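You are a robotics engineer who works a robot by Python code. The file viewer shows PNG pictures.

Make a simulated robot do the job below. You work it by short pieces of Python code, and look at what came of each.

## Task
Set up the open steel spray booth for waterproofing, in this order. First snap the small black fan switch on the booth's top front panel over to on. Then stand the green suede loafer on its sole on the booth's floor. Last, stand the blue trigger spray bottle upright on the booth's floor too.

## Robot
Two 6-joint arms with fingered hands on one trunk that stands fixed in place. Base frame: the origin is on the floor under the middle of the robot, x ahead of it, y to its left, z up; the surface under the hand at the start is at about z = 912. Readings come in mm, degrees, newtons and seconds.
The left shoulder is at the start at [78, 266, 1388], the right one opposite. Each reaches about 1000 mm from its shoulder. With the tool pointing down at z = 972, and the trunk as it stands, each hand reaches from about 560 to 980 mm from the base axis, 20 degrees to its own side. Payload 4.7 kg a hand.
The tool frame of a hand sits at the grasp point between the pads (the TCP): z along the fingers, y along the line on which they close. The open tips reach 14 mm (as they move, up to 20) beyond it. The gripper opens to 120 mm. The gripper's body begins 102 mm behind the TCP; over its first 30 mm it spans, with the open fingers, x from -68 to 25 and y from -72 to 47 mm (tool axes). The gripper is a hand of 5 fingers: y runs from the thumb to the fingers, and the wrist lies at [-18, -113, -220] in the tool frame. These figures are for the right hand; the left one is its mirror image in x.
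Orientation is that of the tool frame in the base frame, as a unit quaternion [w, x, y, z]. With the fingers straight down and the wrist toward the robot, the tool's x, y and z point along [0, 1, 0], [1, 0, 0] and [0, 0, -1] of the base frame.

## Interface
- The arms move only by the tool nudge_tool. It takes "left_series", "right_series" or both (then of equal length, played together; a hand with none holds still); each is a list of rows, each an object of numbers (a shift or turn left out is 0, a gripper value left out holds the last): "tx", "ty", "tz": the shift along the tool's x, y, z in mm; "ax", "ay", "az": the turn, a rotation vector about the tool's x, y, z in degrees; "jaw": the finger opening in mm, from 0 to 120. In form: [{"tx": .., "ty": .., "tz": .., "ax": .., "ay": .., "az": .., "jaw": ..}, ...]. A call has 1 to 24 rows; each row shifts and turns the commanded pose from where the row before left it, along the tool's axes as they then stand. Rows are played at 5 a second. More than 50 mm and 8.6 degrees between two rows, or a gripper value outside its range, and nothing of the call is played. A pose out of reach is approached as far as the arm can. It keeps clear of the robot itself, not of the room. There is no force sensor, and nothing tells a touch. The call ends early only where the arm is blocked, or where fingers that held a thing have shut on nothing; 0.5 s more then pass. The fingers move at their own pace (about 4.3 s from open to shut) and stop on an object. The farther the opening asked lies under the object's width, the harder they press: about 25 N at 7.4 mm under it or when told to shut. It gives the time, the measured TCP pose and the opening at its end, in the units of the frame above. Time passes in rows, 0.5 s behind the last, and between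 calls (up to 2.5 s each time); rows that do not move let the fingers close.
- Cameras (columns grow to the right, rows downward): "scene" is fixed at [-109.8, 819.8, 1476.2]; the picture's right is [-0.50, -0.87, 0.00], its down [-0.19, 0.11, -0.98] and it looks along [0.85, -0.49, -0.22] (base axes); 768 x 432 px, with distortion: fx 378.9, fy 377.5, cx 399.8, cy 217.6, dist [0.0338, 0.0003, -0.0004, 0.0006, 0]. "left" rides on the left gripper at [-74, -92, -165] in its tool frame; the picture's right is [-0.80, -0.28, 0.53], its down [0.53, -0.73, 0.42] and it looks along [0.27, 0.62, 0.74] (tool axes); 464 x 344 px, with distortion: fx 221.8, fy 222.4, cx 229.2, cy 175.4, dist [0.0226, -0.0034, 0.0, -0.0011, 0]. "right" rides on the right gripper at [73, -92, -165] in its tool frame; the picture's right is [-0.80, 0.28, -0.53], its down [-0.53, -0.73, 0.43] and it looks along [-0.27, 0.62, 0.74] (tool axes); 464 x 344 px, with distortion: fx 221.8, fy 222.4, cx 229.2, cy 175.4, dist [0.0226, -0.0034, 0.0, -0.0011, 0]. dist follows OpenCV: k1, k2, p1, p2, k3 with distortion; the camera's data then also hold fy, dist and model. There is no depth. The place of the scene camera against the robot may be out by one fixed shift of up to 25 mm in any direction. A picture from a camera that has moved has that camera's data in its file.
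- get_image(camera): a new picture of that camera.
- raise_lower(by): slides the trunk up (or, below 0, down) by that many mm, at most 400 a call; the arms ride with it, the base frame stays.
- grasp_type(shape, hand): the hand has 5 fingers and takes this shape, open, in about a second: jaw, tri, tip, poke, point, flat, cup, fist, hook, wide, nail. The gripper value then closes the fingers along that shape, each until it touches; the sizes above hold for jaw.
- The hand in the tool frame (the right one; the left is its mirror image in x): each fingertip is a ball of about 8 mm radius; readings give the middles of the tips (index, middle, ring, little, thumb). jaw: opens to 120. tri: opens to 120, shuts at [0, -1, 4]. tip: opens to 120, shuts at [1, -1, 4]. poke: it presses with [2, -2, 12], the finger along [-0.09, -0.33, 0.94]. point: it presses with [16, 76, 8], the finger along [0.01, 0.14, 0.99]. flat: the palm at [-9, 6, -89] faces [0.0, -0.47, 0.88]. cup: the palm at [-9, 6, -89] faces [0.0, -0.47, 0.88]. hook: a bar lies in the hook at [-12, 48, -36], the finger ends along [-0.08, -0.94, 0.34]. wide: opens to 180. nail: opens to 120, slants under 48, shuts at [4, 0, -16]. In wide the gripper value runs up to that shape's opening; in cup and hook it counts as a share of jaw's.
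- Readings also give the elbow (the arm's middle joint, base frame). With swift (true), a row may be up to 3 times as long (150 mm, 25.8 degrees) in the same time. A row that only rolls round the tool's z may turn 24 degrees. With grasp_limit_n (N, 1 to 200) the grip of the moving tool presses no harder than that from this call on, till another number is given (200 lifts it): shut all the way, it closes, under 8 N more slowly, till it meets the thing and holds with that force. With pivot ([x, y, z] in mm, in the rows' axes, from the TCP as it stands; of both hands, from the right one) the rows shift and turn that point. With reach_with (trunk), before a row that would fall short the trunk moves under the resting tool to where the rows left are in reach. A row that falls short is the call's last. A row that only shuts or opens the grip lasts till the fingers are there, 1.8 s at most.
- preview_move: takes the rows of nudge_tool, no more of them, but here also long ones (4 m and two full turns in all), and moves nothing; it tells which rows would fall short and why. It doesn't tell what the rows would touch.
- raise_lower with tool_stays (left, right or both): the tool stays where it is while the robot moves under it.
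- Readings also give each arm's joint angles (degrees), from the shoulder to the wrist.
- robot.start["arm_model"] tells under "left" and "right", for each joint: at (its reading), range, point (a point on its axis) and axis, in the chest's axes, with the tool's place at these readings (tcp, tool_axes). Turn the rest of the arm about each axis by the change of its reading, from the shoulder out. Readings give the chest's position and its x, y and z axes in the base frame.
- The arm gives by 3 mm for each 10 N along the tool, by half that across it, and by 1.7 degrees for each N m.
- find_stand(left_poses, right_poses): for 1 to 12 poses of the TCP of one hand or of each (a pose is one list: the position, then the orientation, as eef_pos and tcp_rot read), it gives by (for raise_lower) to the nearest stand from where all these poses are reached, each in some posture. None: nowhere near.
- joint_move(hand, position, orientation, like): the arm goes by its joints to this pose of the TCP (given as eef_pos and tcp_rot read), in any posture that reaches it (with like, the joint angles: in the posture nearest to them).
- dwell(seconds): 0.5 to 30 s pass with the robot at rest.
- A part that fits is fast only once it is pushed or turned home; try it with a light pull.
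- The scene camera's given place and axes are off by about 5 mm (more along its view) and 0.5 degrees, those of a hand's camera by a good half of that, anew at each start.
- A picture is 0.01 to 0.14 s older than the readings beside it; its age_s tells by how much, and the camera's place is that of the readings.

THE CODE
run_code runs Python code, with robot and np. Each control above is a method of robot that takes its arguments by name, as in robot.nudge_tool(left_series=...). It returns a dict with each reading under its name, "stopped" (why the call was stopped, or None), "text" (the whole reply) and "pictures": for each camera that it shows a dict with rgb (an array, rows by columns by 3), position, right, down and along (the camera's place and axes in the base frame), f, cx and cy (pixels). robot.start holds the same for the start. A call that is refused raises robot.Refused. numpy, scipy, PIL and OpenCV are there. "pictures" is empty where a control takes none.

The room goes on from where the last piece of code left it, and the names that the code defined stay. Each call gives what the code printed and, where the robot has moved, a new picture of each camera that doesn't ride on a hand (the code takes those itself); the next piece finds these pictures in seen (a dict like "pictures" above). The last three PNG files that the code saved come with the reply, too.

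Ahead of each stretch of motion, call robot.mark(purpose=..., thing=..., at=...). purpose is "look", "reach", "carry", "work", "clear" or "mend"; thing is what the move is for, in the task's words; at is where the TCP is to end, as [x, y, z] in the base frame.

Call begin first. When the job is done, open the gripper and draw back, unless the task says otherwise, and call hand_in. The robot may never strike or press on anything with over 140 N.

Request:
begin()

```text
The code runs in /workdir/runs/start0.
time_s: 0.0
left_eef_pos: [450.9, 456.6, 1580.2]
left_tcp_rot: [0.0, 0.707, 0.707, -0.001]
left_finger_gap: 119.6
left_shape: jaw
left_fingertips: [[-6.6, 67.7, 4.2], [12.5, 67.5, 5.9], [32.7, 69.7, 0.7], [51.8, 66.8, -21.9], [0.7, -69.6, 3.1]]
left_joint angles: [20.8, 142.4, 0.0, 102.5, 136.1, -63.7, 15.3]
left_elbow: [21.2, 527.9, 1724.3]
right_eef_pos: [704.0, 92.5, 1649.7]
right_tcp_rot: [0.0, 0.707, 0.707, -0.001]
right_finger_gap: 119.6
right_shape: jaw
right_fingertips: [[6.9, 68.2, 4.2], [-13.6, 67.9, 5.1], [-33.1, 69.7, 0.5], [-50.7, 67.1, -22.0], [0.6, -69.6, 2.7]]
right_joint angles: [124.6, 3.0, 0.0, 27.4, 13.1, -109.8, 29.6]
right_elbow: [410.6, -79.8, 1636.3]
trunk travel left (down, up): [-864.0, 76.0]
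chest position: [4.9, 3.6, 1385.6]
chest axes: [[1.0, 0.0, -0.0034], [0.0, 1.0, -0.0024], [0.0034, 0.0024, 1.0]]
at 0 s; pictures: scene
```

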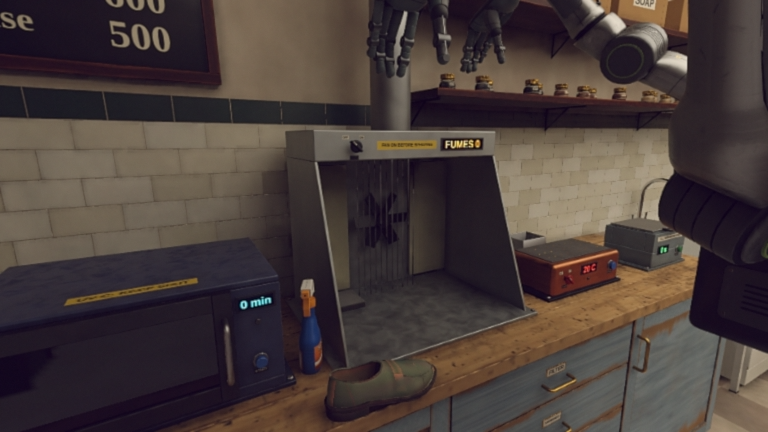

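```python
from PIL import Image
import cv2, json
print(robot.start.keys())
print(json.dumps({k:v for k,v in robot.start.items() if k not in('pictures','text')},default=str)[:5000])
P={}
for c in ['scene','left','right']:
    r=robot.get_image(camera=c)
    p=r['pictures'][c]; P[c]=p
    print(c,{k:v for k,v in p.items() if k!='rgb'})
    im=Image.fromarray(p['rgb']); im.resize((im.width*2,im.height*2),Image.LANCZOS).save(f'{c}0.png')
```

```text
dict_keys(['stopped', 'text', 'time_s', 'left_eef_pos', 'left_tcp_rot', 'left_finger_gap', 'left_shape', 'left_fingertips', 'left_joint angles', 'left_elbow', 'right_eef_pos', 'right_tcp_rot', 'right_finger_gap', 'right_shape', 'right_fingertips', 'right_joint angles', 'right_elbow', 'trunk travel left (down, up)', 'chest position', 'chest axes', 'pictures', 'arm_model'])
{"stopped": null, "time_s": 0.0, "left_eef_pos": [450.9, 456.6, 1580.2], "left_tcp_rot": [0.0, 0.707, 0.707, -0.001], "left_finger_gap": 119.6, "left_shape": "jaw", "left_fingertips": [[-6.6, 67.7, 4.2], [12.5, 67.5, 5.9], [32.7, 69.7, 0.7], [51.8, 66.8, -21.9], [0.7, -69.6, 3.1]], "left_joint angles": [20.8, 142.4, 0.0, 102.5, 136.1, -63.7, 15.3], "left_elbow": [21.2, 527.9, 1724.3], "right_eef_pos": [704.0, 92.5, 1649.7], "right_tcp_rot": [0.0, 0.707, 0.707, -0.001], "right_finger_gap": 119.6, "right_shape": "jaw", "right_fingertips": [[6.9, 68.2, 4.2], [-13.6, 67.9, 5.1], [-33.1, 69.7, 0.5], [-50.7, 67.1, -22.0], [0.6, -69.6, 2.7]], "right_joint angles": [124.6, 3.0, 0.0, 27.4, 13.1, -109.8, 29.6], "right_elbow": [410.6, -79.8, 1636.3], "trunk travel left (down, up)": [-864.0, 76.0], "chest position": [4.9, 3.6, 1385.6], "chest axes": [[1.0, 0.0, -0.0034], [0.0, 1.0, -0.0024], [0.0034, 0.0024, 1.0]], "arm_model": {"left": {"at": [20.82, 142.41, 0.0, 102.48,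 136.06, -63.67, 15.31], "range": [[-66.0, 170.0], [-23.0, 147.0], [0.0, 0.0], [2.0, 144.0], [-164.0, 164.0], [-115.0, 115.0], [-172.0, 172.0]], "point": [[65.3, 187.9, 1.0], [73.2, 263.0, 2.6], [46.6, 342.4, 99.6], [14.8, 524.0, 337.0], [114.6, 518.1, 381.2], [326.6, 465.5, 419.0], [360.0, 465.7, 375.3]], "axis": [[0.001, -0.9546, -0.2978], [0.9336, -0.1058, 0.3424], [0.0, 0.0, 0.0], [0.2922, 0.778, -0.5562], [-0.9564, 0.2372, -0.1707], [-0.2098, -0.9639, -0.1639], [-0.6064, -0.0032, 0.7951]], "slides": [false, false, false, false, false, false, false], "tcp": [441.3, 448.5, 199.3], "tool_axes": [[-0.0001, 1.0, 0.0039], [1.0, 0.0001, 0.0058], [0.0058, 0.0039, -1.0]]}, "right": {"at": [124.57, 2.98, 0.0, 27.35, 13.1, -109.77, 29.63], "range": [[-66.0, 170.0], [-23.0, 147.0], [0.0, 0.0], [2.0, 144.0], [-164.0, 164.0], [-115.0, 115.0], [-172.0, 172.0]], "point": [[65.3, -194.6, 0.1], [83.6, -259.9, 33.4], [185.6, -209.2, 91.9], [405.3, -83.1, 253.8], [480.0, -35.9, 318.0], [578.8, 66.7, 487.9], [612.2, 66.8, 444.2]], "axis": [[-0.001, -0.9561, 0.2932], [0.5701, -0.2414, -0.7853], [0.0, 0.0, 0.0], [0.2007, -0.886, 0.4181], [0.4456, 0.4626, 0.7664], [0.3932, -0.8703, 0.2967], [0.6062, 0.0027, -0.7953]], "slides": [false, false, false, false, false, false, false], "tcp": [693.4, 85.3, 268.3], "tool_axes": [[0.0001, 1.0, 0.0035], [1.0, -0.0001, 0.0054], [0.0054, 0.0035, -1.0]]}}}
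scene {'position': array([-109.8,  819.8, 1476.2]), 'right': array([-0.4997, -0.8662,  0.    ]), 'down': array([-0.1887,  0.1088, -0.976 ]), 'along': array([ 0.8454, -0.4877, -0.2178]), 'f': 378.9, 'cx': 399.8, 'cy': 217.6, 'fy': 377.5, 'dist': array([ 0.0338,  0.0003, -0.0004,  0.0006,  0.    ]), 'model': 'radial', 'age_s': 0.082}
left {'position': array([ 359.7,  381.5, 1745.6]), 'right': array([-0.2778, -0.8049, -0.5243]), 'down': array([-0.7325,  0.5306, -0.4264]), 'along': array([ 0.6214,  0.2656, -0.737 ]), 'f': 221.8, 'cx': 229.2, 'cy': 175.4, 'fy': 222.4, 'dist': array([ 0.0226, -0.0034,  0.    , -0.0011,  0.    ]), 'model': 'radial', 'age_s': 0.04}
right {'position': array([ 613.7,  165.7, 1815.3]), 'right': array([ 0.2803, -0.8033,  0.5255]), 'down': array([-0.7329, -0.5327, -0.4233]), 'along': array([ 0.62  , -0.2664, -0.738 ]), 'f': 221.8, 'cx': 229.2, 'cy': 175.4, 'fy': 222.4, 'dist': array([ 0.0226, -0.0034,  0.    , -0.0011,  0.    ]), 'model': 'radial', 'age_s': 0.026}
at 0 s; pictures: scene0.png, left0.png, right0.png
```

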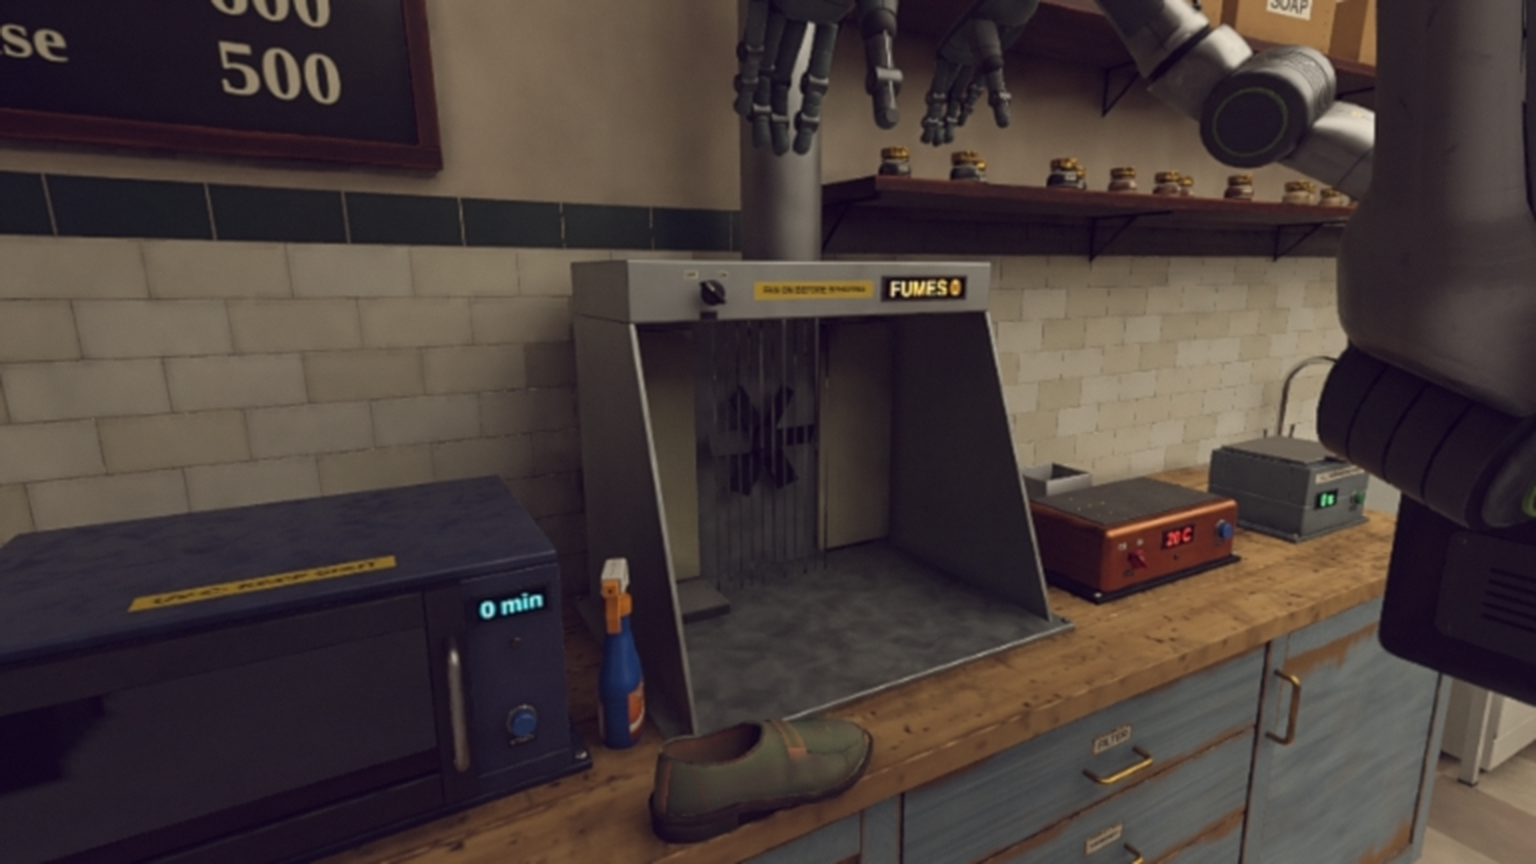

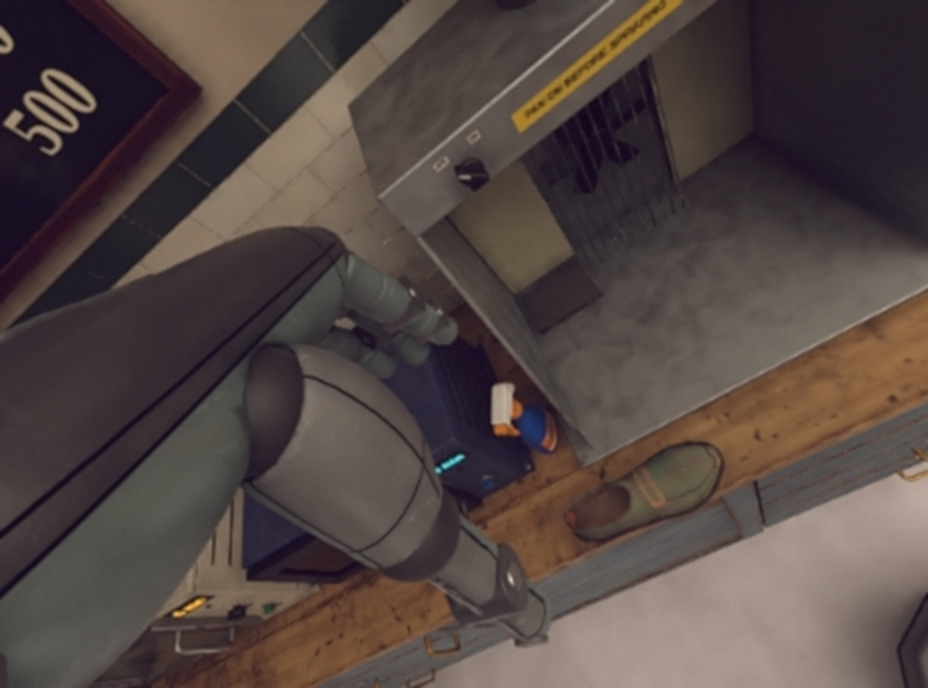

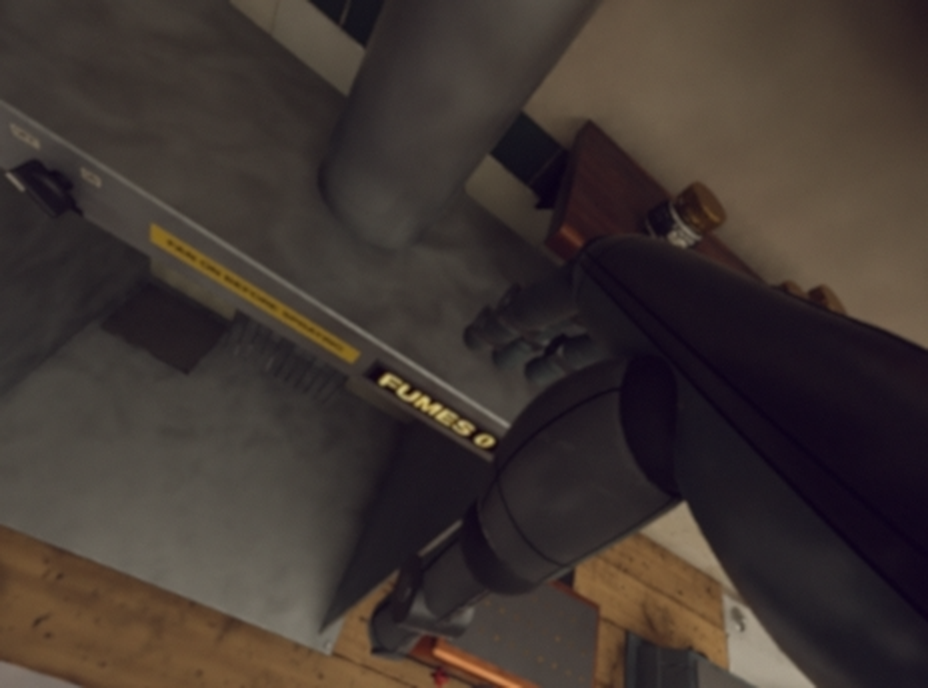

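```python
from scipy.spatial.transform import Rotation as Rot, Slerp
from PIL import ImageDraw
def Kof(p): return np.array([[p['f'],0,p['cx']],[0,p['fy'],p['cy']],[0,0,1]])
def ray(p,u,v):
    x,y=cv2.undistortPoints(np.array([[[u,v]]],float),Kof(p),np.array(p['dist']))[0,0]
    d=x*np.array(p['right'])+y*np.array(p['down'])+np.array(p['along']); return np.array(p['position']),d/np.linalg.norm(d)
def proj(p,X):
    X=np.atleast_2d(X)-np.array(p['position']); C=np.stack([X@p['right'],X@p['down'],X@p['along']],1)
    return cv2.projectPoints(C.astype(float),np.zeros(3),np.zeros(3),Kof(p),np.array(p['dist']))[0][:,0]
def onz(p,u,v,z,ax=2):
    o,d=ray(p,u,v); return o+d*(z-o[ax])/d[ax]
def tri(*obs):
    A=np.zeros((3,3));b=np.zeros(3);R=[]
    for p,u,v in obs:
        o,d=ray(p,u,v);M=np.eye(3)-np.outer(d,d);A+=M;b+=M@o;R.append((o,M))
    X=np.linalg.solve(A,b);return X.round(1),[round(float(np.linalg.norm(M@(X-o))),1) for o,M in R]
def crop(p,x0,y0,x1,y1,s,name=None,gain=1.0,step=10,pts=None):
    a=p['rgb'].astype(float)/255
    a=(np.clip(a,0,1)**(1/gain)*255).astype(np.uint8)
    im=Image.fromarray(a[y0:y1,x0:x1]).resize(((x1-x0)*s,(y1-y0)*s),Image.BICUBIC)
    d=ImageDraw.Draw(im)
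    for x in range((x0//step+1)*step,x1,step):
        X=(x-x0+.5)*s; d.line([X,0,X,8],fill='yellow'); d.text((X-8,9),str(x),fill='yellow')
        for y in range((y0//step+1)*step,y1,step):
            Y=(y-y0+.5)*s; d.point([(X,Y),(X+1,Y),(X,Y+1),(X+1,Y+1)],fill='cyan')
    for y in range((y0//step+1)*step,y1,step):
        Y=(y-y0+.5)*s; d.line([0,Y,8,Y],fill='yellow'); d.text((10,Y-5),str(y),fill='yellow')
    if pts is not None:
        for u,v in proj(p,np.array(pts,float)):
            X=(u-x0+.5)*s;Y=(v-y0+.5)*s; d.ellipse([X-2,Y-2,X+2,Y+2],outline='red')
    if name: im.save(name)
    return im
def cat(ims,name):
    W=sum(i.width for i in ims);H=max(i.height for i in ims);o=Image.new('RGB',(W,H));x=0
    for i in ims:o.paste(i,(x,0));x+=i.width
    o.save(name)
cat([crop(P['scene'],335,125,380,170,11,gain=1.5),crop(P['left'],210,60,255,105,11,gain=1.5),crop(P['right'],0,55,60,115,8,gain=1.7)],'a.png')
crop(P['scene'],280,265,460,432,6,'b.png',gain=1.5)
crop(P['left'],225,170,385,290,7,'c.png',gain=1.4)
```

```text
at 0 s; pictures: a.png, b.png, c.png
```

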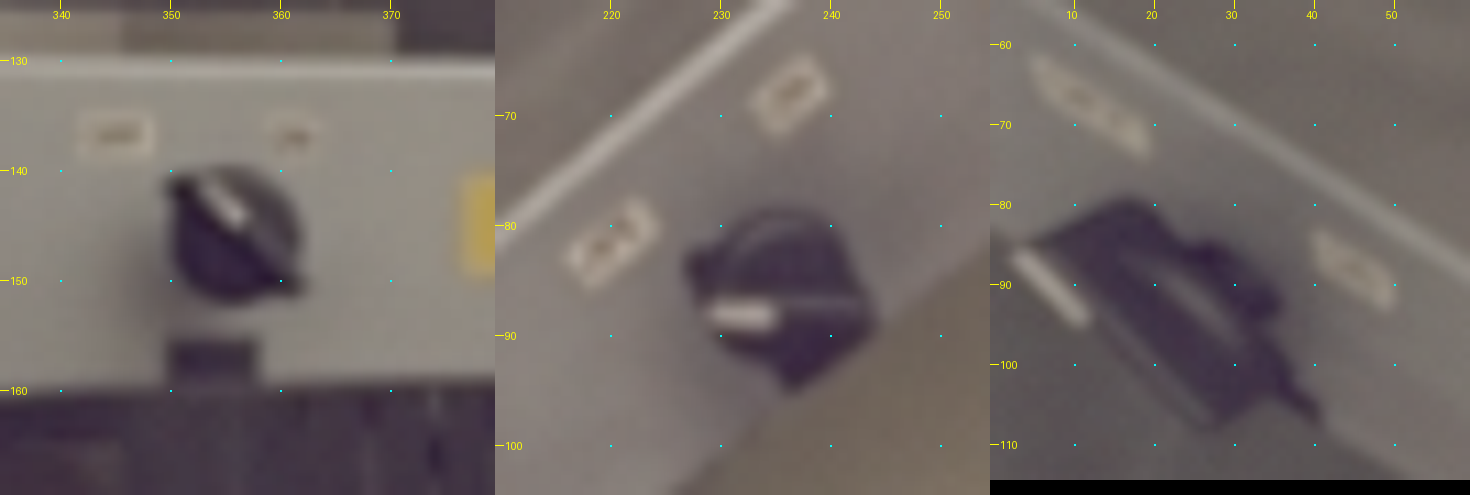

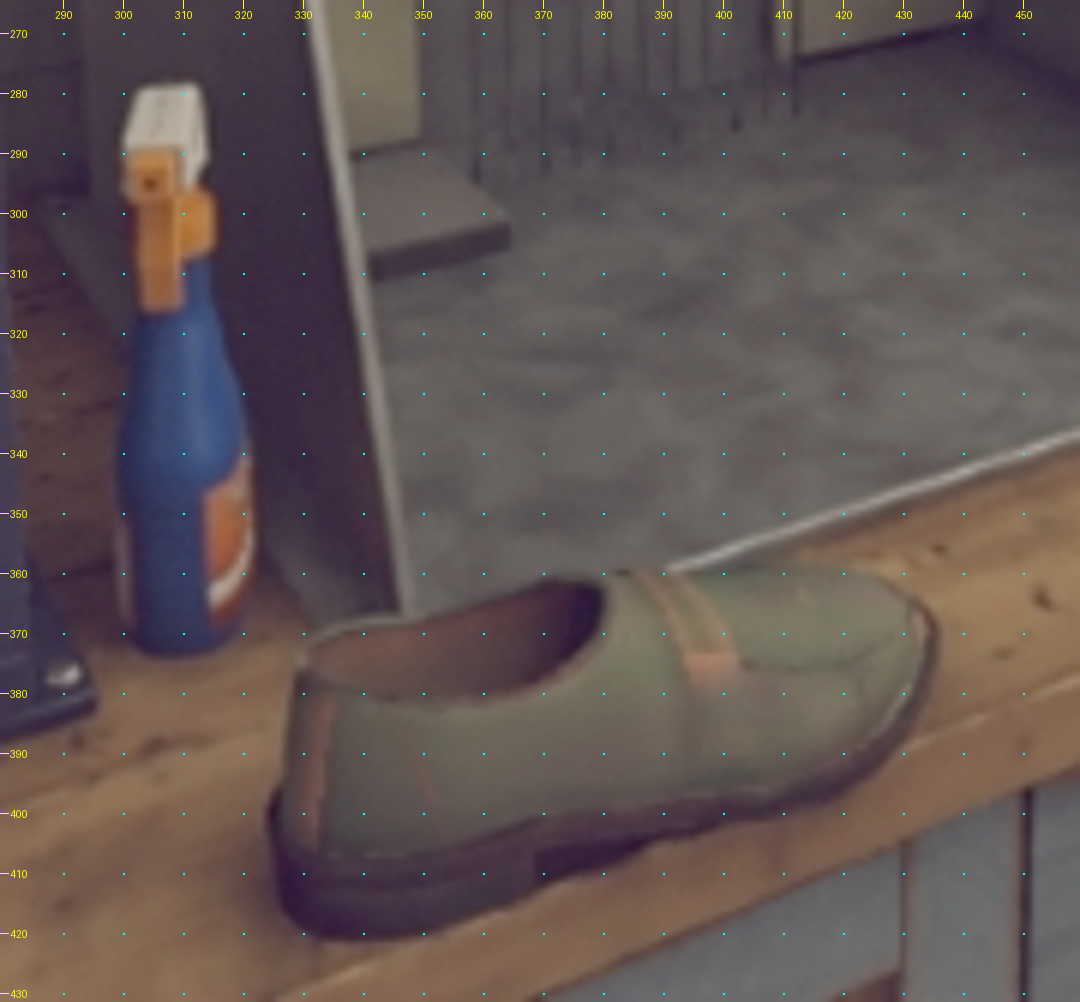

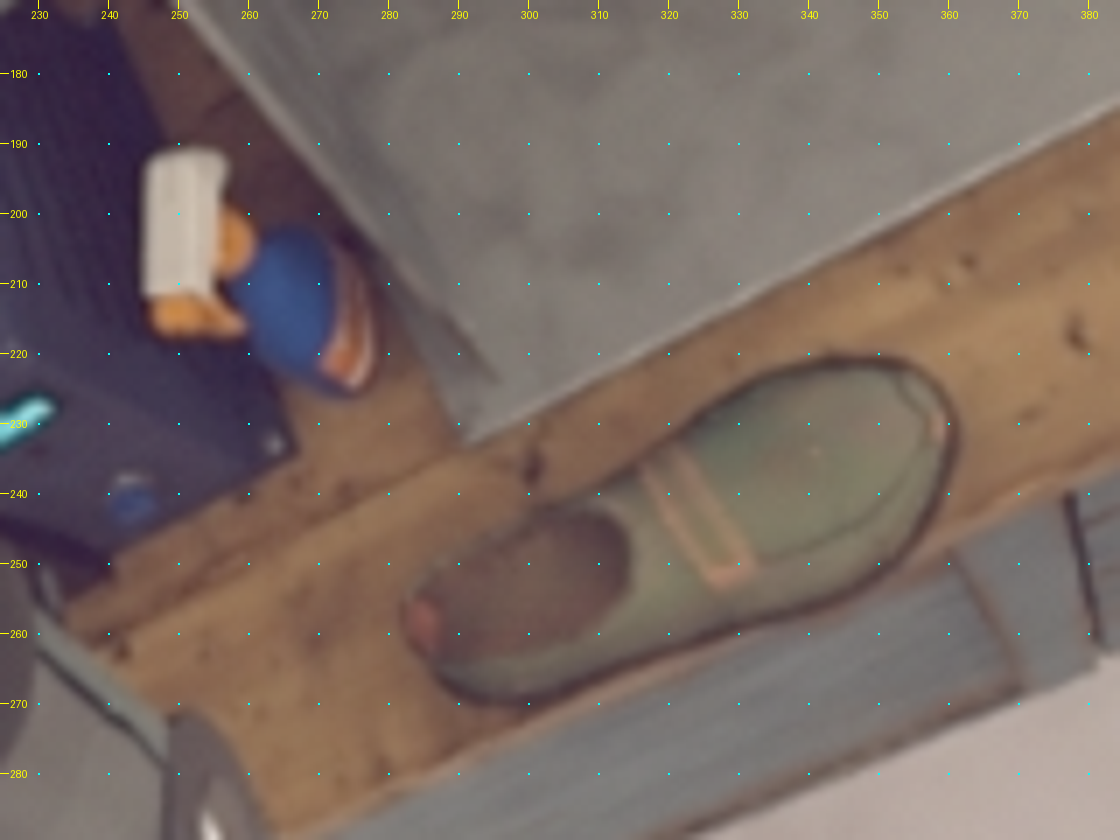

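```python
S,L,R_=P['scene'],P['left'],P['right']
f={'OFF':((345,136.7),(220,81.7),(12,67.5)),'ON':((361.2,136.8),(236.3,68.2),(45,88)),
'white_c':((354.7,143),(232,88),(7.2,90.5)),'white_tip':((352.8,141),(229,88),(2.7,86)),'white_in':((356.6,145),(235,88.2),(11.5,95))}
for k,(a,b,c) in f.items():
    print(k,tri((S,*a),(L,*b),(R_,*c)),tri((L,*b),(R_,*c)),tri((S,*a),(L,*b)))
crop(S,275,115,545,370,4,'a.png',gain=1.5,step=20)
crop(L,160,0,464,250,4,'b.png',gain=1.5,step=20)
crop(R_,0,0,300,344,3,'c.png',gain=1.7,step=20)
```

```text
OFF (array([ 854.6,  424.9, 1463.6]), [6.8, 3.4, 4.2]) (array([ 850.1,  420.7, 1465. ]), [0.8, 0.8]) (array([ 859.7,  425.2, 1464. ]), [4.7, 4.7])
ON (array([ 854.6,  377.6, 1463.7]), [6.8, 3.7, 4.2]) (array([ 849.4,  373.5, 1465.8]), [0.8, 0.8]) (array([ 860.6,  377.4, 1463.8]), [4.8, 4.8])
white_c (array([ 825.7,  409.8, 1448.4]), [6.6, 3.8, 4.1]) (array([ 820.4,  405.3, 1451.3]), [0.7, 0.7]) (array([ 832. ,  409.6, 1448.2]), [4.6, 4.6])
white_tip (array([ 825.6,  415.1, 1453.4]), [6.7, 3.6, 4.3]) (array([ 820.6,  410.6, 1455.8]), [0.9, 0.9]) (array([ 831.6,  415.1, 1453.4]), [4.6, 4.6])
white_in (array([ 825.5,  404.7, 1443.3]), [6.5, 3.9, 3.9]) (array([ 820.2,  400.2, 1446.4]), [0.5, 0.5]) (array([ 831.9,  404.3, 1443. ]), [4.6, 4.6])
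at 0 s; pictures: a.png, b.png, c.png
```

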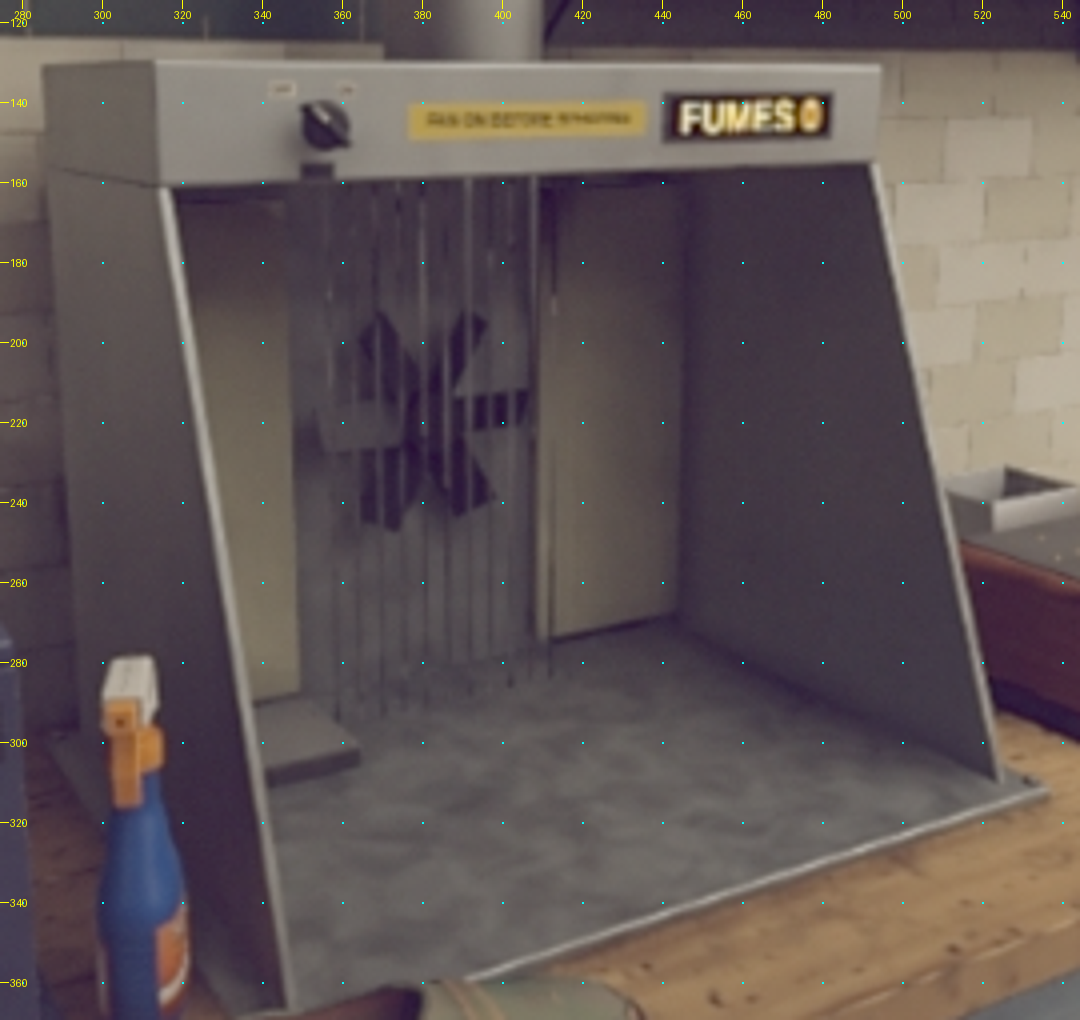

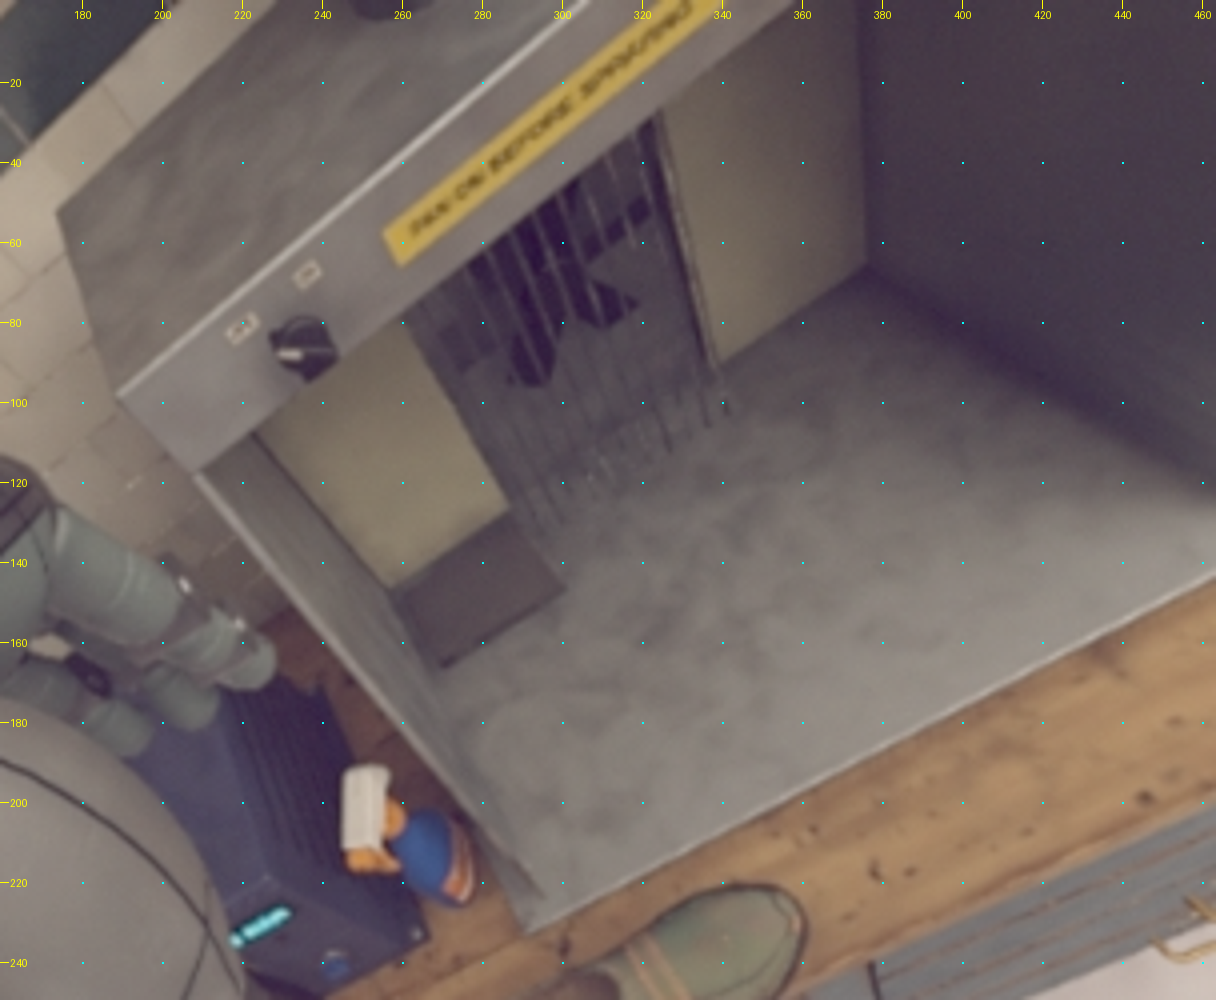

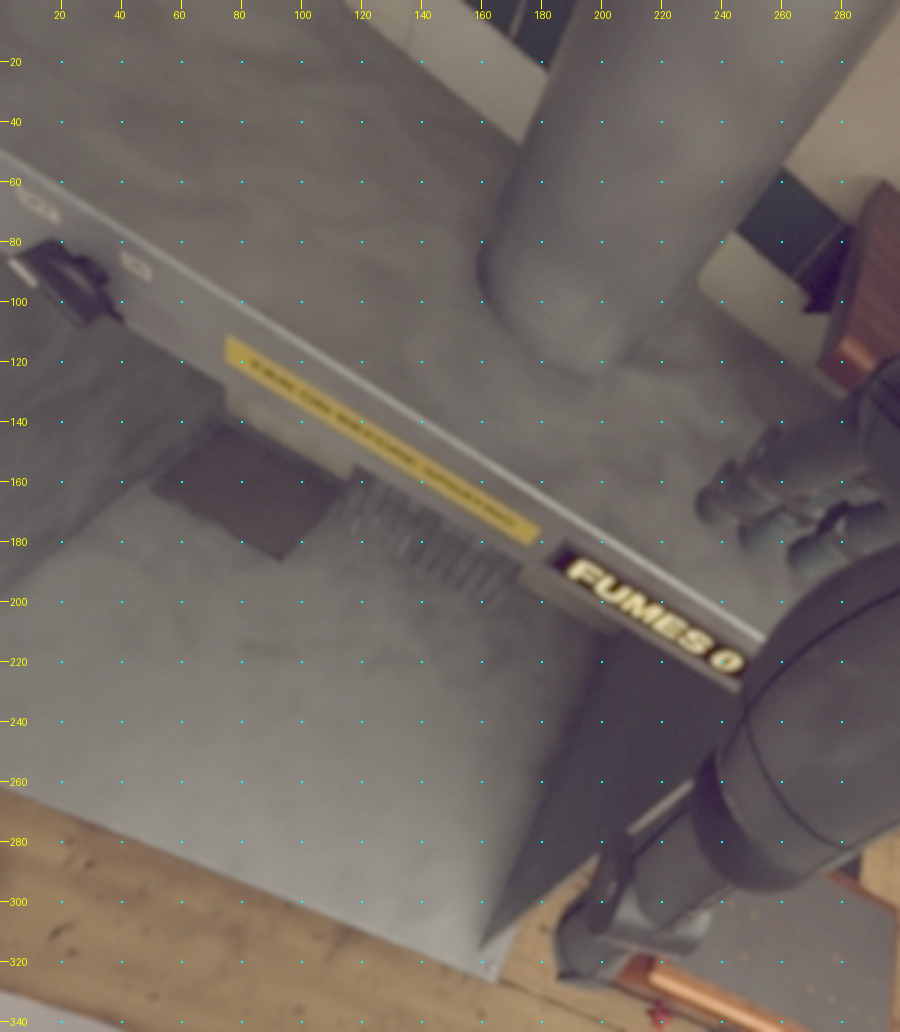

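```python
def Rq(q): return Rot.from_quat([q[1],q[2],q[3],q[0]])
def qR(R):
    q=R.as_quat(); return [float(q[3]),float(q[0]),float(q[1]),float(q[2])]
def tips(r,h): return np.array(r[h+'_eef_pos'])+Rq(r[h+'_tcp_rot']).apply(np.array(r[h+'_fingertips']))
st=robot.start
T=np.vstack([tips(st,'left'),tips(st,'right')]);print(T.round(1)); print(proj(S,T).round(1))
crop(S,355,20,525,90,8,'a.png',gain=1.7,pts=T)
cat([crop(L,170,130,300,335,4,gain=1.5,pts=T[:5]),crop(R_,170,130,300,335,4,gain=1.8,pts=T[5:])],'b.png')
f.update({'yl_tl':((376.3,140.3),(255,57.5),(74.6,110.7)),'yl_bl':((376.6,149.3),(259.7,66.3),(74.8,119.7)),
'pad_fr':((364,301.7),(301,146.5),(93,186)),'pad_fl':(None,(270,166),(50,163)),
'yl_tr':((435.7,139.7),None,(180,175.5)),'yl_br':((435.7,148),None,(176,181.5)),
'top_l':((313.2,130),(188.5,98),None),'top_lb':((285.2,131),(173.3,52),None),'bot_l':((314.5,161),(207.7,117.5),None),
'wall_r_foot':((524.5,310),None,(159,316)),'plate_fr':((537,312),None,(164.7,327.3)),'back_r':((443.5,268),(376.5,65.5),None),
'strap':((398,375.5),(329,251.5),None),'bolt':((290,377),(263.7,233),None),'nozzle':((304.3,295),(249,216.5),None)})
for k,v in f.items():
    ob=[(p,*x) for p,x in zip((S,L,R_),v) if x]
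    print(k,tri(*ob), tri(*ob[1:]) if len(ob)==3 else '')
```

```text
[[ 518.6  450.  1575.9]
 [ 518.4  469.1 1574.2]
 [ 520.6  489.3 1579.4]
 [ 517.7  508.4 1601.9]
 [ 381.3  457.3 1577.2]
 [ 772.2   99.4 1645.4]
 [ 771.9   78.9 1644.5]
 [ 773.7   59.4 1649.1]
 [ 771.1   41.8 1671.7]
 [ 634.4   93.1 1647.1]]
[[403.3  76.7]
 [394.2  77. ]
 [383.5  73.2]
 [374.3  58.1]
 [445.7  63.8]
 [465.8  70.6]
 [471.6  71.5]
 [476.6  70.4]
 [482.3  62.2]
 [503.9  62.1]]
OFF (array([ 854.6,  424.9, 1463.6]), [6.8, 3.4, 4.2]) (array([ 850.1,  420.7, 1465. ]), [0.8, 0.8])
ON (array([ 854.6,  377.6, 1463.7]), [6.8, 3.7, 4.2]) (array([ 849.4,  373.5, 1465.8]), [0.8, 0.8])
white_c (array([ 825.7,  409.8, 1448.4]), [6.6, 3.8, 4.1]) (array([ 820.4,  405.3, 1451.3]), [0.7, 0.7])
white_tip (array([ 825.6,  415.1, 1453.4]), [6.7, 3.6, 4.3]) (array([ 820.6,  410.6, 1455.8]), [0.9, 0.9])
white_in (array([ 825.5,  404.7, 1443.3]), [6.5, 3.9, 3.9]) (array([ 820.2,  400.2, 1446.4]), [0.5, 0.5])
yl_tl (array([ 854.1,  331.2, 1454.5]), [7.5, 4.1, 4.8]) (array([ 847.6,  327. , 1458. ]), [1.0, 1.0])
yl_bl (array([ 854.3,  330.8, 1429.7]), [7.2, 3.8, 4.5]) (array([ 848.6,  327. , 1432.7]), [0.8, 0.8])
pad_fr (array([961.9, 328.7, 925.4]), [9.2, 8.3, 5.2]) (array([946.3, 323. , 949.9]), [1.0, 1.0])
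pad_fl (array([949.9, 474.7, 944.9]), [0.3, 0.3]) 
yl_tr (array([ 852.8,  132.5, 1455.2]), [5.6, 5.6]) 
yl_br (array([ 852.5,  131.3, 1430.3]), [6.1, 6.1]) 
top_l (array([ 865.1,  509.4, 1480.4]), [5.0, 5.0]) 
top_lb (array([1154. ,  510.8, 1479.2]), [4.2, 4.2]) 
bot_l (array([ 867.1,  509.2, 1401.6]), [5.1, 5.1]) 
wall_r_foot (array([ 672.9, -101. ,  914.8]), [3.0, 3.0]) 
plate_fr (array([ 651.3, -136.5,  908.7]), [4.3, 4.3]) 
back_r (array([1124.9, -114.1,  910.8]), [5.1, 5.1]) 
strap (array([539.3, 445.8, 947.3]), [3.8, 3.8]) 
bolt (array([716.6, 639.2, 902.6]), [6.1, 6.1]) 
nozzle (array([ 702.5,  600.4, 1109.9]), [4.1, 4.1])
at 0 s; pictures: a.png, b.png
```

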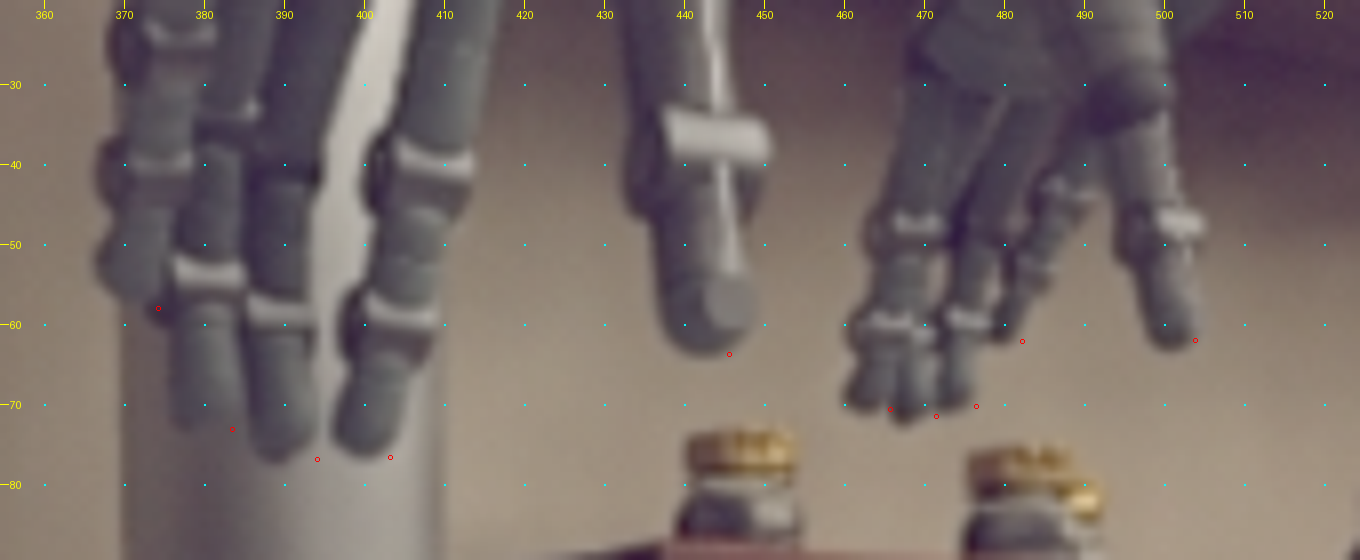

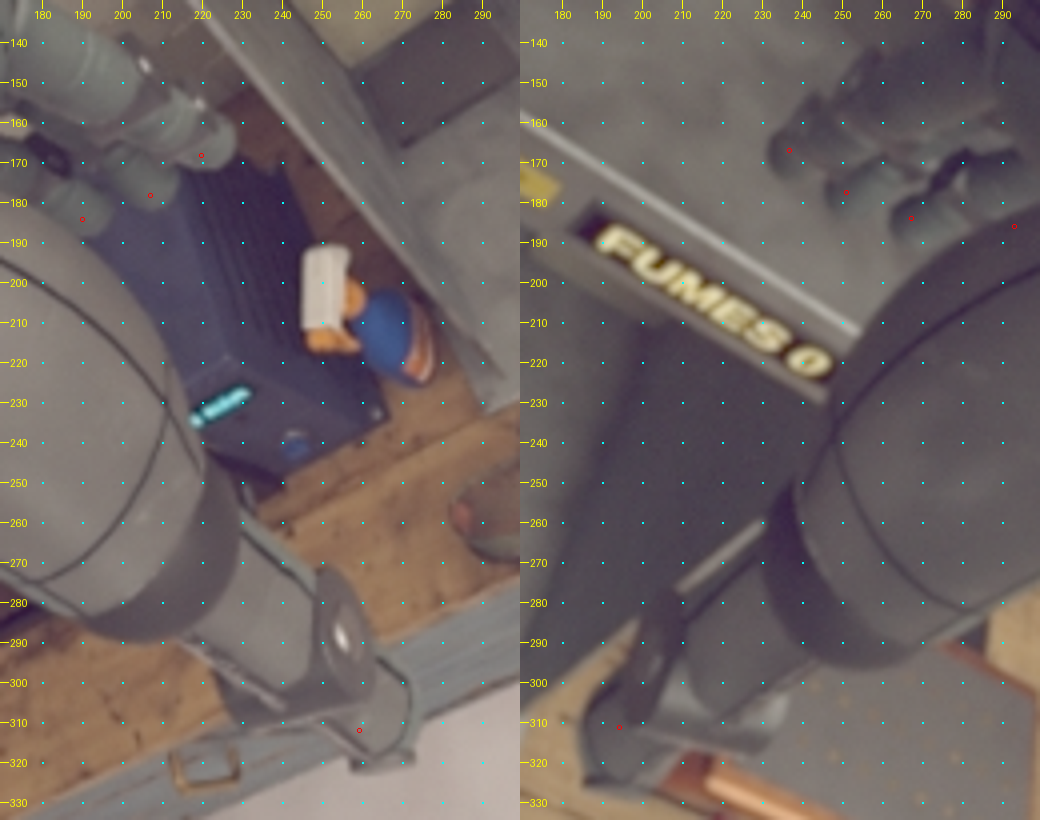

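```python
from scipy.optimize import least_squares
for c in P: P[c]['cam']=c
CORR={c:np.zeros(6) for c in P}
def fix(p,corr=None):
    c=(corr or CORR)[p['cam']]; A=np.stack([p['right'],p['down'],p['along']],1)
    U,_,V=np.linalg.svd(A);A=U@V
    B=A@Rot.from_rotvec(np.radians(c[3:])).as_matrix()
    q=dict(p);q['position']=np.array(p['position'])+A@c[:3];q['right'],q['down'],q['along']=B.T;return q
OBS={k:[(p,*x) for p,x in zip((S,L,R_),v) if x] for k,v in f.items()}
KNOWN=[(S,T[i],uv,1.0) for i,uv in enumerate([(400,72.5),(389.3,73),(379.7,69.5),(370.7,53.5),(442.3,58.5),(463,68),(467.7,69.5),(473.5,68),(479.3,59.5),(501,59.7)])]
ZP={'plate_fr':(915,3),'wall_r_foot':(916,3)}
def BA(verbose=True):
    global CORR
    ks=list(OBS);X0=np.array([tri(*[(fix(p),u,v) for p,u,v in OBS[k]])[0] for k in ks])
    cs=['scene','left','right'];sg=np.array([14,14,16,.5,.5,.5]+[3,3,4,.3,.3,.3]*2)
    def res(x):
        co={c:x[6*i:6*i+6] for i,c in enumerate(cs)};X=x[18:].reshape(-1,3);r=[x[:18]/sg];ca={}
        def F(p):
            if id(p) not in ca: ca[id(p)]=fix(p,co)
            return ca[id(p)]
        for k,Xi in zip(ks,X):
            for p,u,v in OBS[k]: r.append((proj(F(p),Xi)[0]-[u,v])/0.5)
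            if k in ZP: r.append([(Xi[2]-ZP[k][0])/ZP[k][1]])
        for p,Xi,uv,s in KNOWN: r.append((proj(F(p),Xi)[0]-uv)/s)
        return np.concatenate(r)
    o=least_squares(res,np.concatenate([CORR[c] for c in cs]+[X0.ravel()]),loss='soft_l1',x_scale='jac')
    CORR={c:o.x[6*i:6*i+6] for i,c in enumerate(cs)}
    X=dict(zip(ks,o.x[18:].reshape(-1,3)))
    if verbose:
        print({c:v.round(2) for c,v in CORR.items()},o.cost)
        for k in ks: print(k,X[k].round(1),[round(float(np.linalg.norm(proj(fix(p),X[k])[0]-[u,v])),1) for p,u,v in OBS[k]])
    return X
np.set_printoptions(suppress=True,precision=3)
X=BA()
Sf,Lf,Rf=fix(S),fix(L),fix(R_)
for n,uv,z in [('plate fl',(291,233),915),('wall l foot',(296,224),915),('plate edge',(384,185.5),915),('counter edge',(365,242.5),912),('counter edge',(270,285),912),('toe',(361.5,229),930),('heel',(283,258),985),('heel sole',(287,267),930),('uv corner',(267.5,234.5),915)]:
    print(n,onz(Lf,*uv,z).round(0))
for n,uv,z in [('wall l foot',(347.5,366.5),915),('plate edge',(420,349.5),915),('counter edge',(450,381),912),('counter edge',(335,428),912),('toe',(435,370),930),('heel',(329.5,376),985),('heel sole',(329,419),912),('bottle base',(309,374),912),('uv corner',(296,382),912)]:
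    print(n,onz(Sf,*uv,z).round(0))
```

```text
{'scene': array([ 1.12,  4.1 , 12.66,  0.14,  0.48,  0.06]), 'left': array([ 0.48,  0.49,  1.51, -0.23, -0.04,  0.34]), 'right': array([-1.44, -0.27,  0.81, -0.01,  0.01, -0.09])} 8.340755544489339
OFF [ 849.9  421.4 1462.3] [0.2, 0.3, 0.1]
ON [ 849.8  374.7 1462.2] [0.1, 0.1, 0.1]
white_c [ 821.   406.8 1447.3] [0.2, 0.1, 0.1]
white_tip [ 821.   411.9 1452.1] [0.1, 0.1, 0.0]
white_in [ 820.9  401.8 1442.3] [0.2, 0.1, 0.2]
yl_tl [ 849.3  328.6 1453. ] [0.3, 0.2, 0.1]
yl_bl [ 849.7  328.4 1428.1] [0.2, 0.1, 0.0]
pad_fr [953.6 327.2 931.1] [0.4, 0.7, 0.1]
pad_fl [953.8 479.1 931.6] [0.1, 0.1]
yl_tr [ 849.4  129.1 1453.1] [0.1, 0.0]
yl_br [ 848.9  127.8 1428.3] [0.4, 0.2]
top_l [ 853.5  504.2 1479.1] [0.0, 0.0]
top_lb [1131.1  504.2 1478.5] [0.2, 0.2]
bot_l [ 855.2  504.3 1401.8] [0.0, 0.0]
wall_r_foot [ 670.3 -103.2  916.1] [0.3, 0.3]
plate_fr [ 648.3 -137.7  911.4] [0.4, 0.2]
back_r [1097.9 -102.6  923.6] [0.1, 0.1]
strap [531.1 445.9 957.3] [0.0, 0.0]
bolt [704.2 634.2 916.4] [0.2, 0.4]
nozzle [ 692.4  595.3 1116.2] [0.2, 0.4]
plate fl [653. 535. 915.]
wall l foot [674. 502. 915.]
plate edge [648. 188. 915.]
counter edge [520. 340. 912.]
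counter edge [526. 688. 912.]
toe [555. 326. 930.]
heel [568. 584. 985.]
heel sole [550. 599. 930.]
uv corner [691. 621. 915.]
wall l foot [676. 504. 915.]
plate edge [648. 311. 915.]
counter edge [509. 320. 912.]
counter edge [509. 599. 912.]
toe [539. 341. 930.]
heel [567. 587. 985.]
heel sole [538. 601. 912.]
bottle base [699. 592. 912.]
uv corner [686. 626. 912.]
at 0 s; pictures: none, as the robot has not moved
```

```python
AM=robot.start['arm_model']
def fk(q,h='left',chest=None,full=False):
    m=AM[h];R=np.eye(3);t=np.zeros(3);pts=[]
    for i in range(7):
        a=np.array(m['axis'][i]);p=np.array(m['point'][i]);pts.append(R@p+t)
        if not a.any():continue
        Ri=Rot.from_rotvec(a/np.linalg.norm(a)*np.radians(q[i]-m['at'][i])).as_matrix()
        t=R@(p-Ri@p)+t;R=R@Ri
    cp=np.array(last['chest position']) if chest is None else np.array(chest);CA=np.array(last['chest axes']).T
    pos=cp+CA@(R@np.array(m['tcp'])+t);Ro=Rot.from_matrix(CA@R@np.array(m['tool_axes']).T)
    return (pos,Ro,np.array([cp+CA@p for p in pts])) if full else (pos,Ro)
IDX=[0,1,3,4,5,6]
def ik(pos,Ro,q0,h='left',chest=None):
    rg=np.array(AM[h]['range'])[IDX]
    def r(x):
        q=np.zeros(7);q[IDX]=x;p,R=fk(q,h,chest);return np.r_[p-pos,(R*Ro.inv()).as_rotvec()*300]
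    o=least_squares(r,np.clip(np.array(q0)[IDX],rg[:,0]+.01,rg[:,1]-.01),bounds=(rg[:,0],rg[:,1]),max_nfev=60)
    q=np.zeros(7);q[IDX]=o.x;return q,np.linalg.norm(o.fun)
def allik(pos,Ro,h='left',chest=None,n=14):
    rg=np.array(AM[h]['range']);rs=np.random.RandomState(0);out=[]
    for i in range(n):
        q,e=ik(pos,Ro,rs.uniform(rg[:,0],rg[:,1]),h,chest)
        if e<1 and not any(np.abs(q-o).max()<3 for o in out):out.append(q)
    return out
def RZY(z,y):
    z=np.array(z,float);z/=np.linalg.norm(z);y=np.array(y,float);y-=z*(y@z);y/=np.linalg.norm(y);return Rot.from_matrix(np.stack([np.cross(y,z),y,z],1))
last=robot.start
print(fk(last['left_joint angles'])[0],qR(fk(last['left_joint angles'])[1]))
for a in(-45,0,45):
    Ro=RZY([1,0,0],[0,np.cos(np.radians(a)),np.sin(np.radians(a))])
    print(a,[(q.round(0),fk(q,full=True)[2][3].round(0)) for q in allik(np.array([824,398,1439]),Ro)])
# knob geometry overlay
def knobpts(c=(398,1438.7),ang=-45,hl=21,hw=5,x0=821,x1=841,r=17):
    u=np.array([0,-np.sin(np.radians(ang)),np.cos(np.radians(ang))]);w=np.cross([1,0,0],u);o=[]
    for x in(x0,x1):
        for s in(-1,1):
            for t in(-1,1):o.append(np.array([x,*c])+s*hl*u+t*hw*w)
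    for x in (x1,850):
        for a in np.radians(np.arange(0,360,15)):o.append([x,c[0]+r*np.cos(a),c[1]+r*np.sin(a)])
    return np.array(o)
kp=knobpts()
cat([crop(Sf,335,125,380,170,11,gain=1.8,pts=kp),crop(Lf,210,60,255,105,11,gain=1.8,pts=kp),crop(Rf,0,55,60,115,8,gain=2,pts=kp)],'a.png')
```

```text
[ 446.728  452.439 1581.969] [4.289366015090775e-05, 0.7071856244964947, 0.7070275408842012, 0.0007396599732383442]
-45 [(array([  57.,   28.,    0.,  102.,   -6., -103.,  156.]), array([ 459.,  399., 1228.]))]
0 [(array([ 49.,  21.,   0., 105., -32., -79., 120.]), array([ 429.,  370., 1157.])), (array([ 49.,  21.,   0., 105., 148.,  79., -60.]), array([ 429.,  370., 1158.]))]
45 [(array([ 40.,  24.,   0., 103., 137.,  46., -83.]), array([ 382.,  407., 1117.])), (array([ 40.,  24.,   0., 103., -43., -46.,  97.]), array([ 382.,  407., 1117.]))]
at 0 s; pictures: a.png
```

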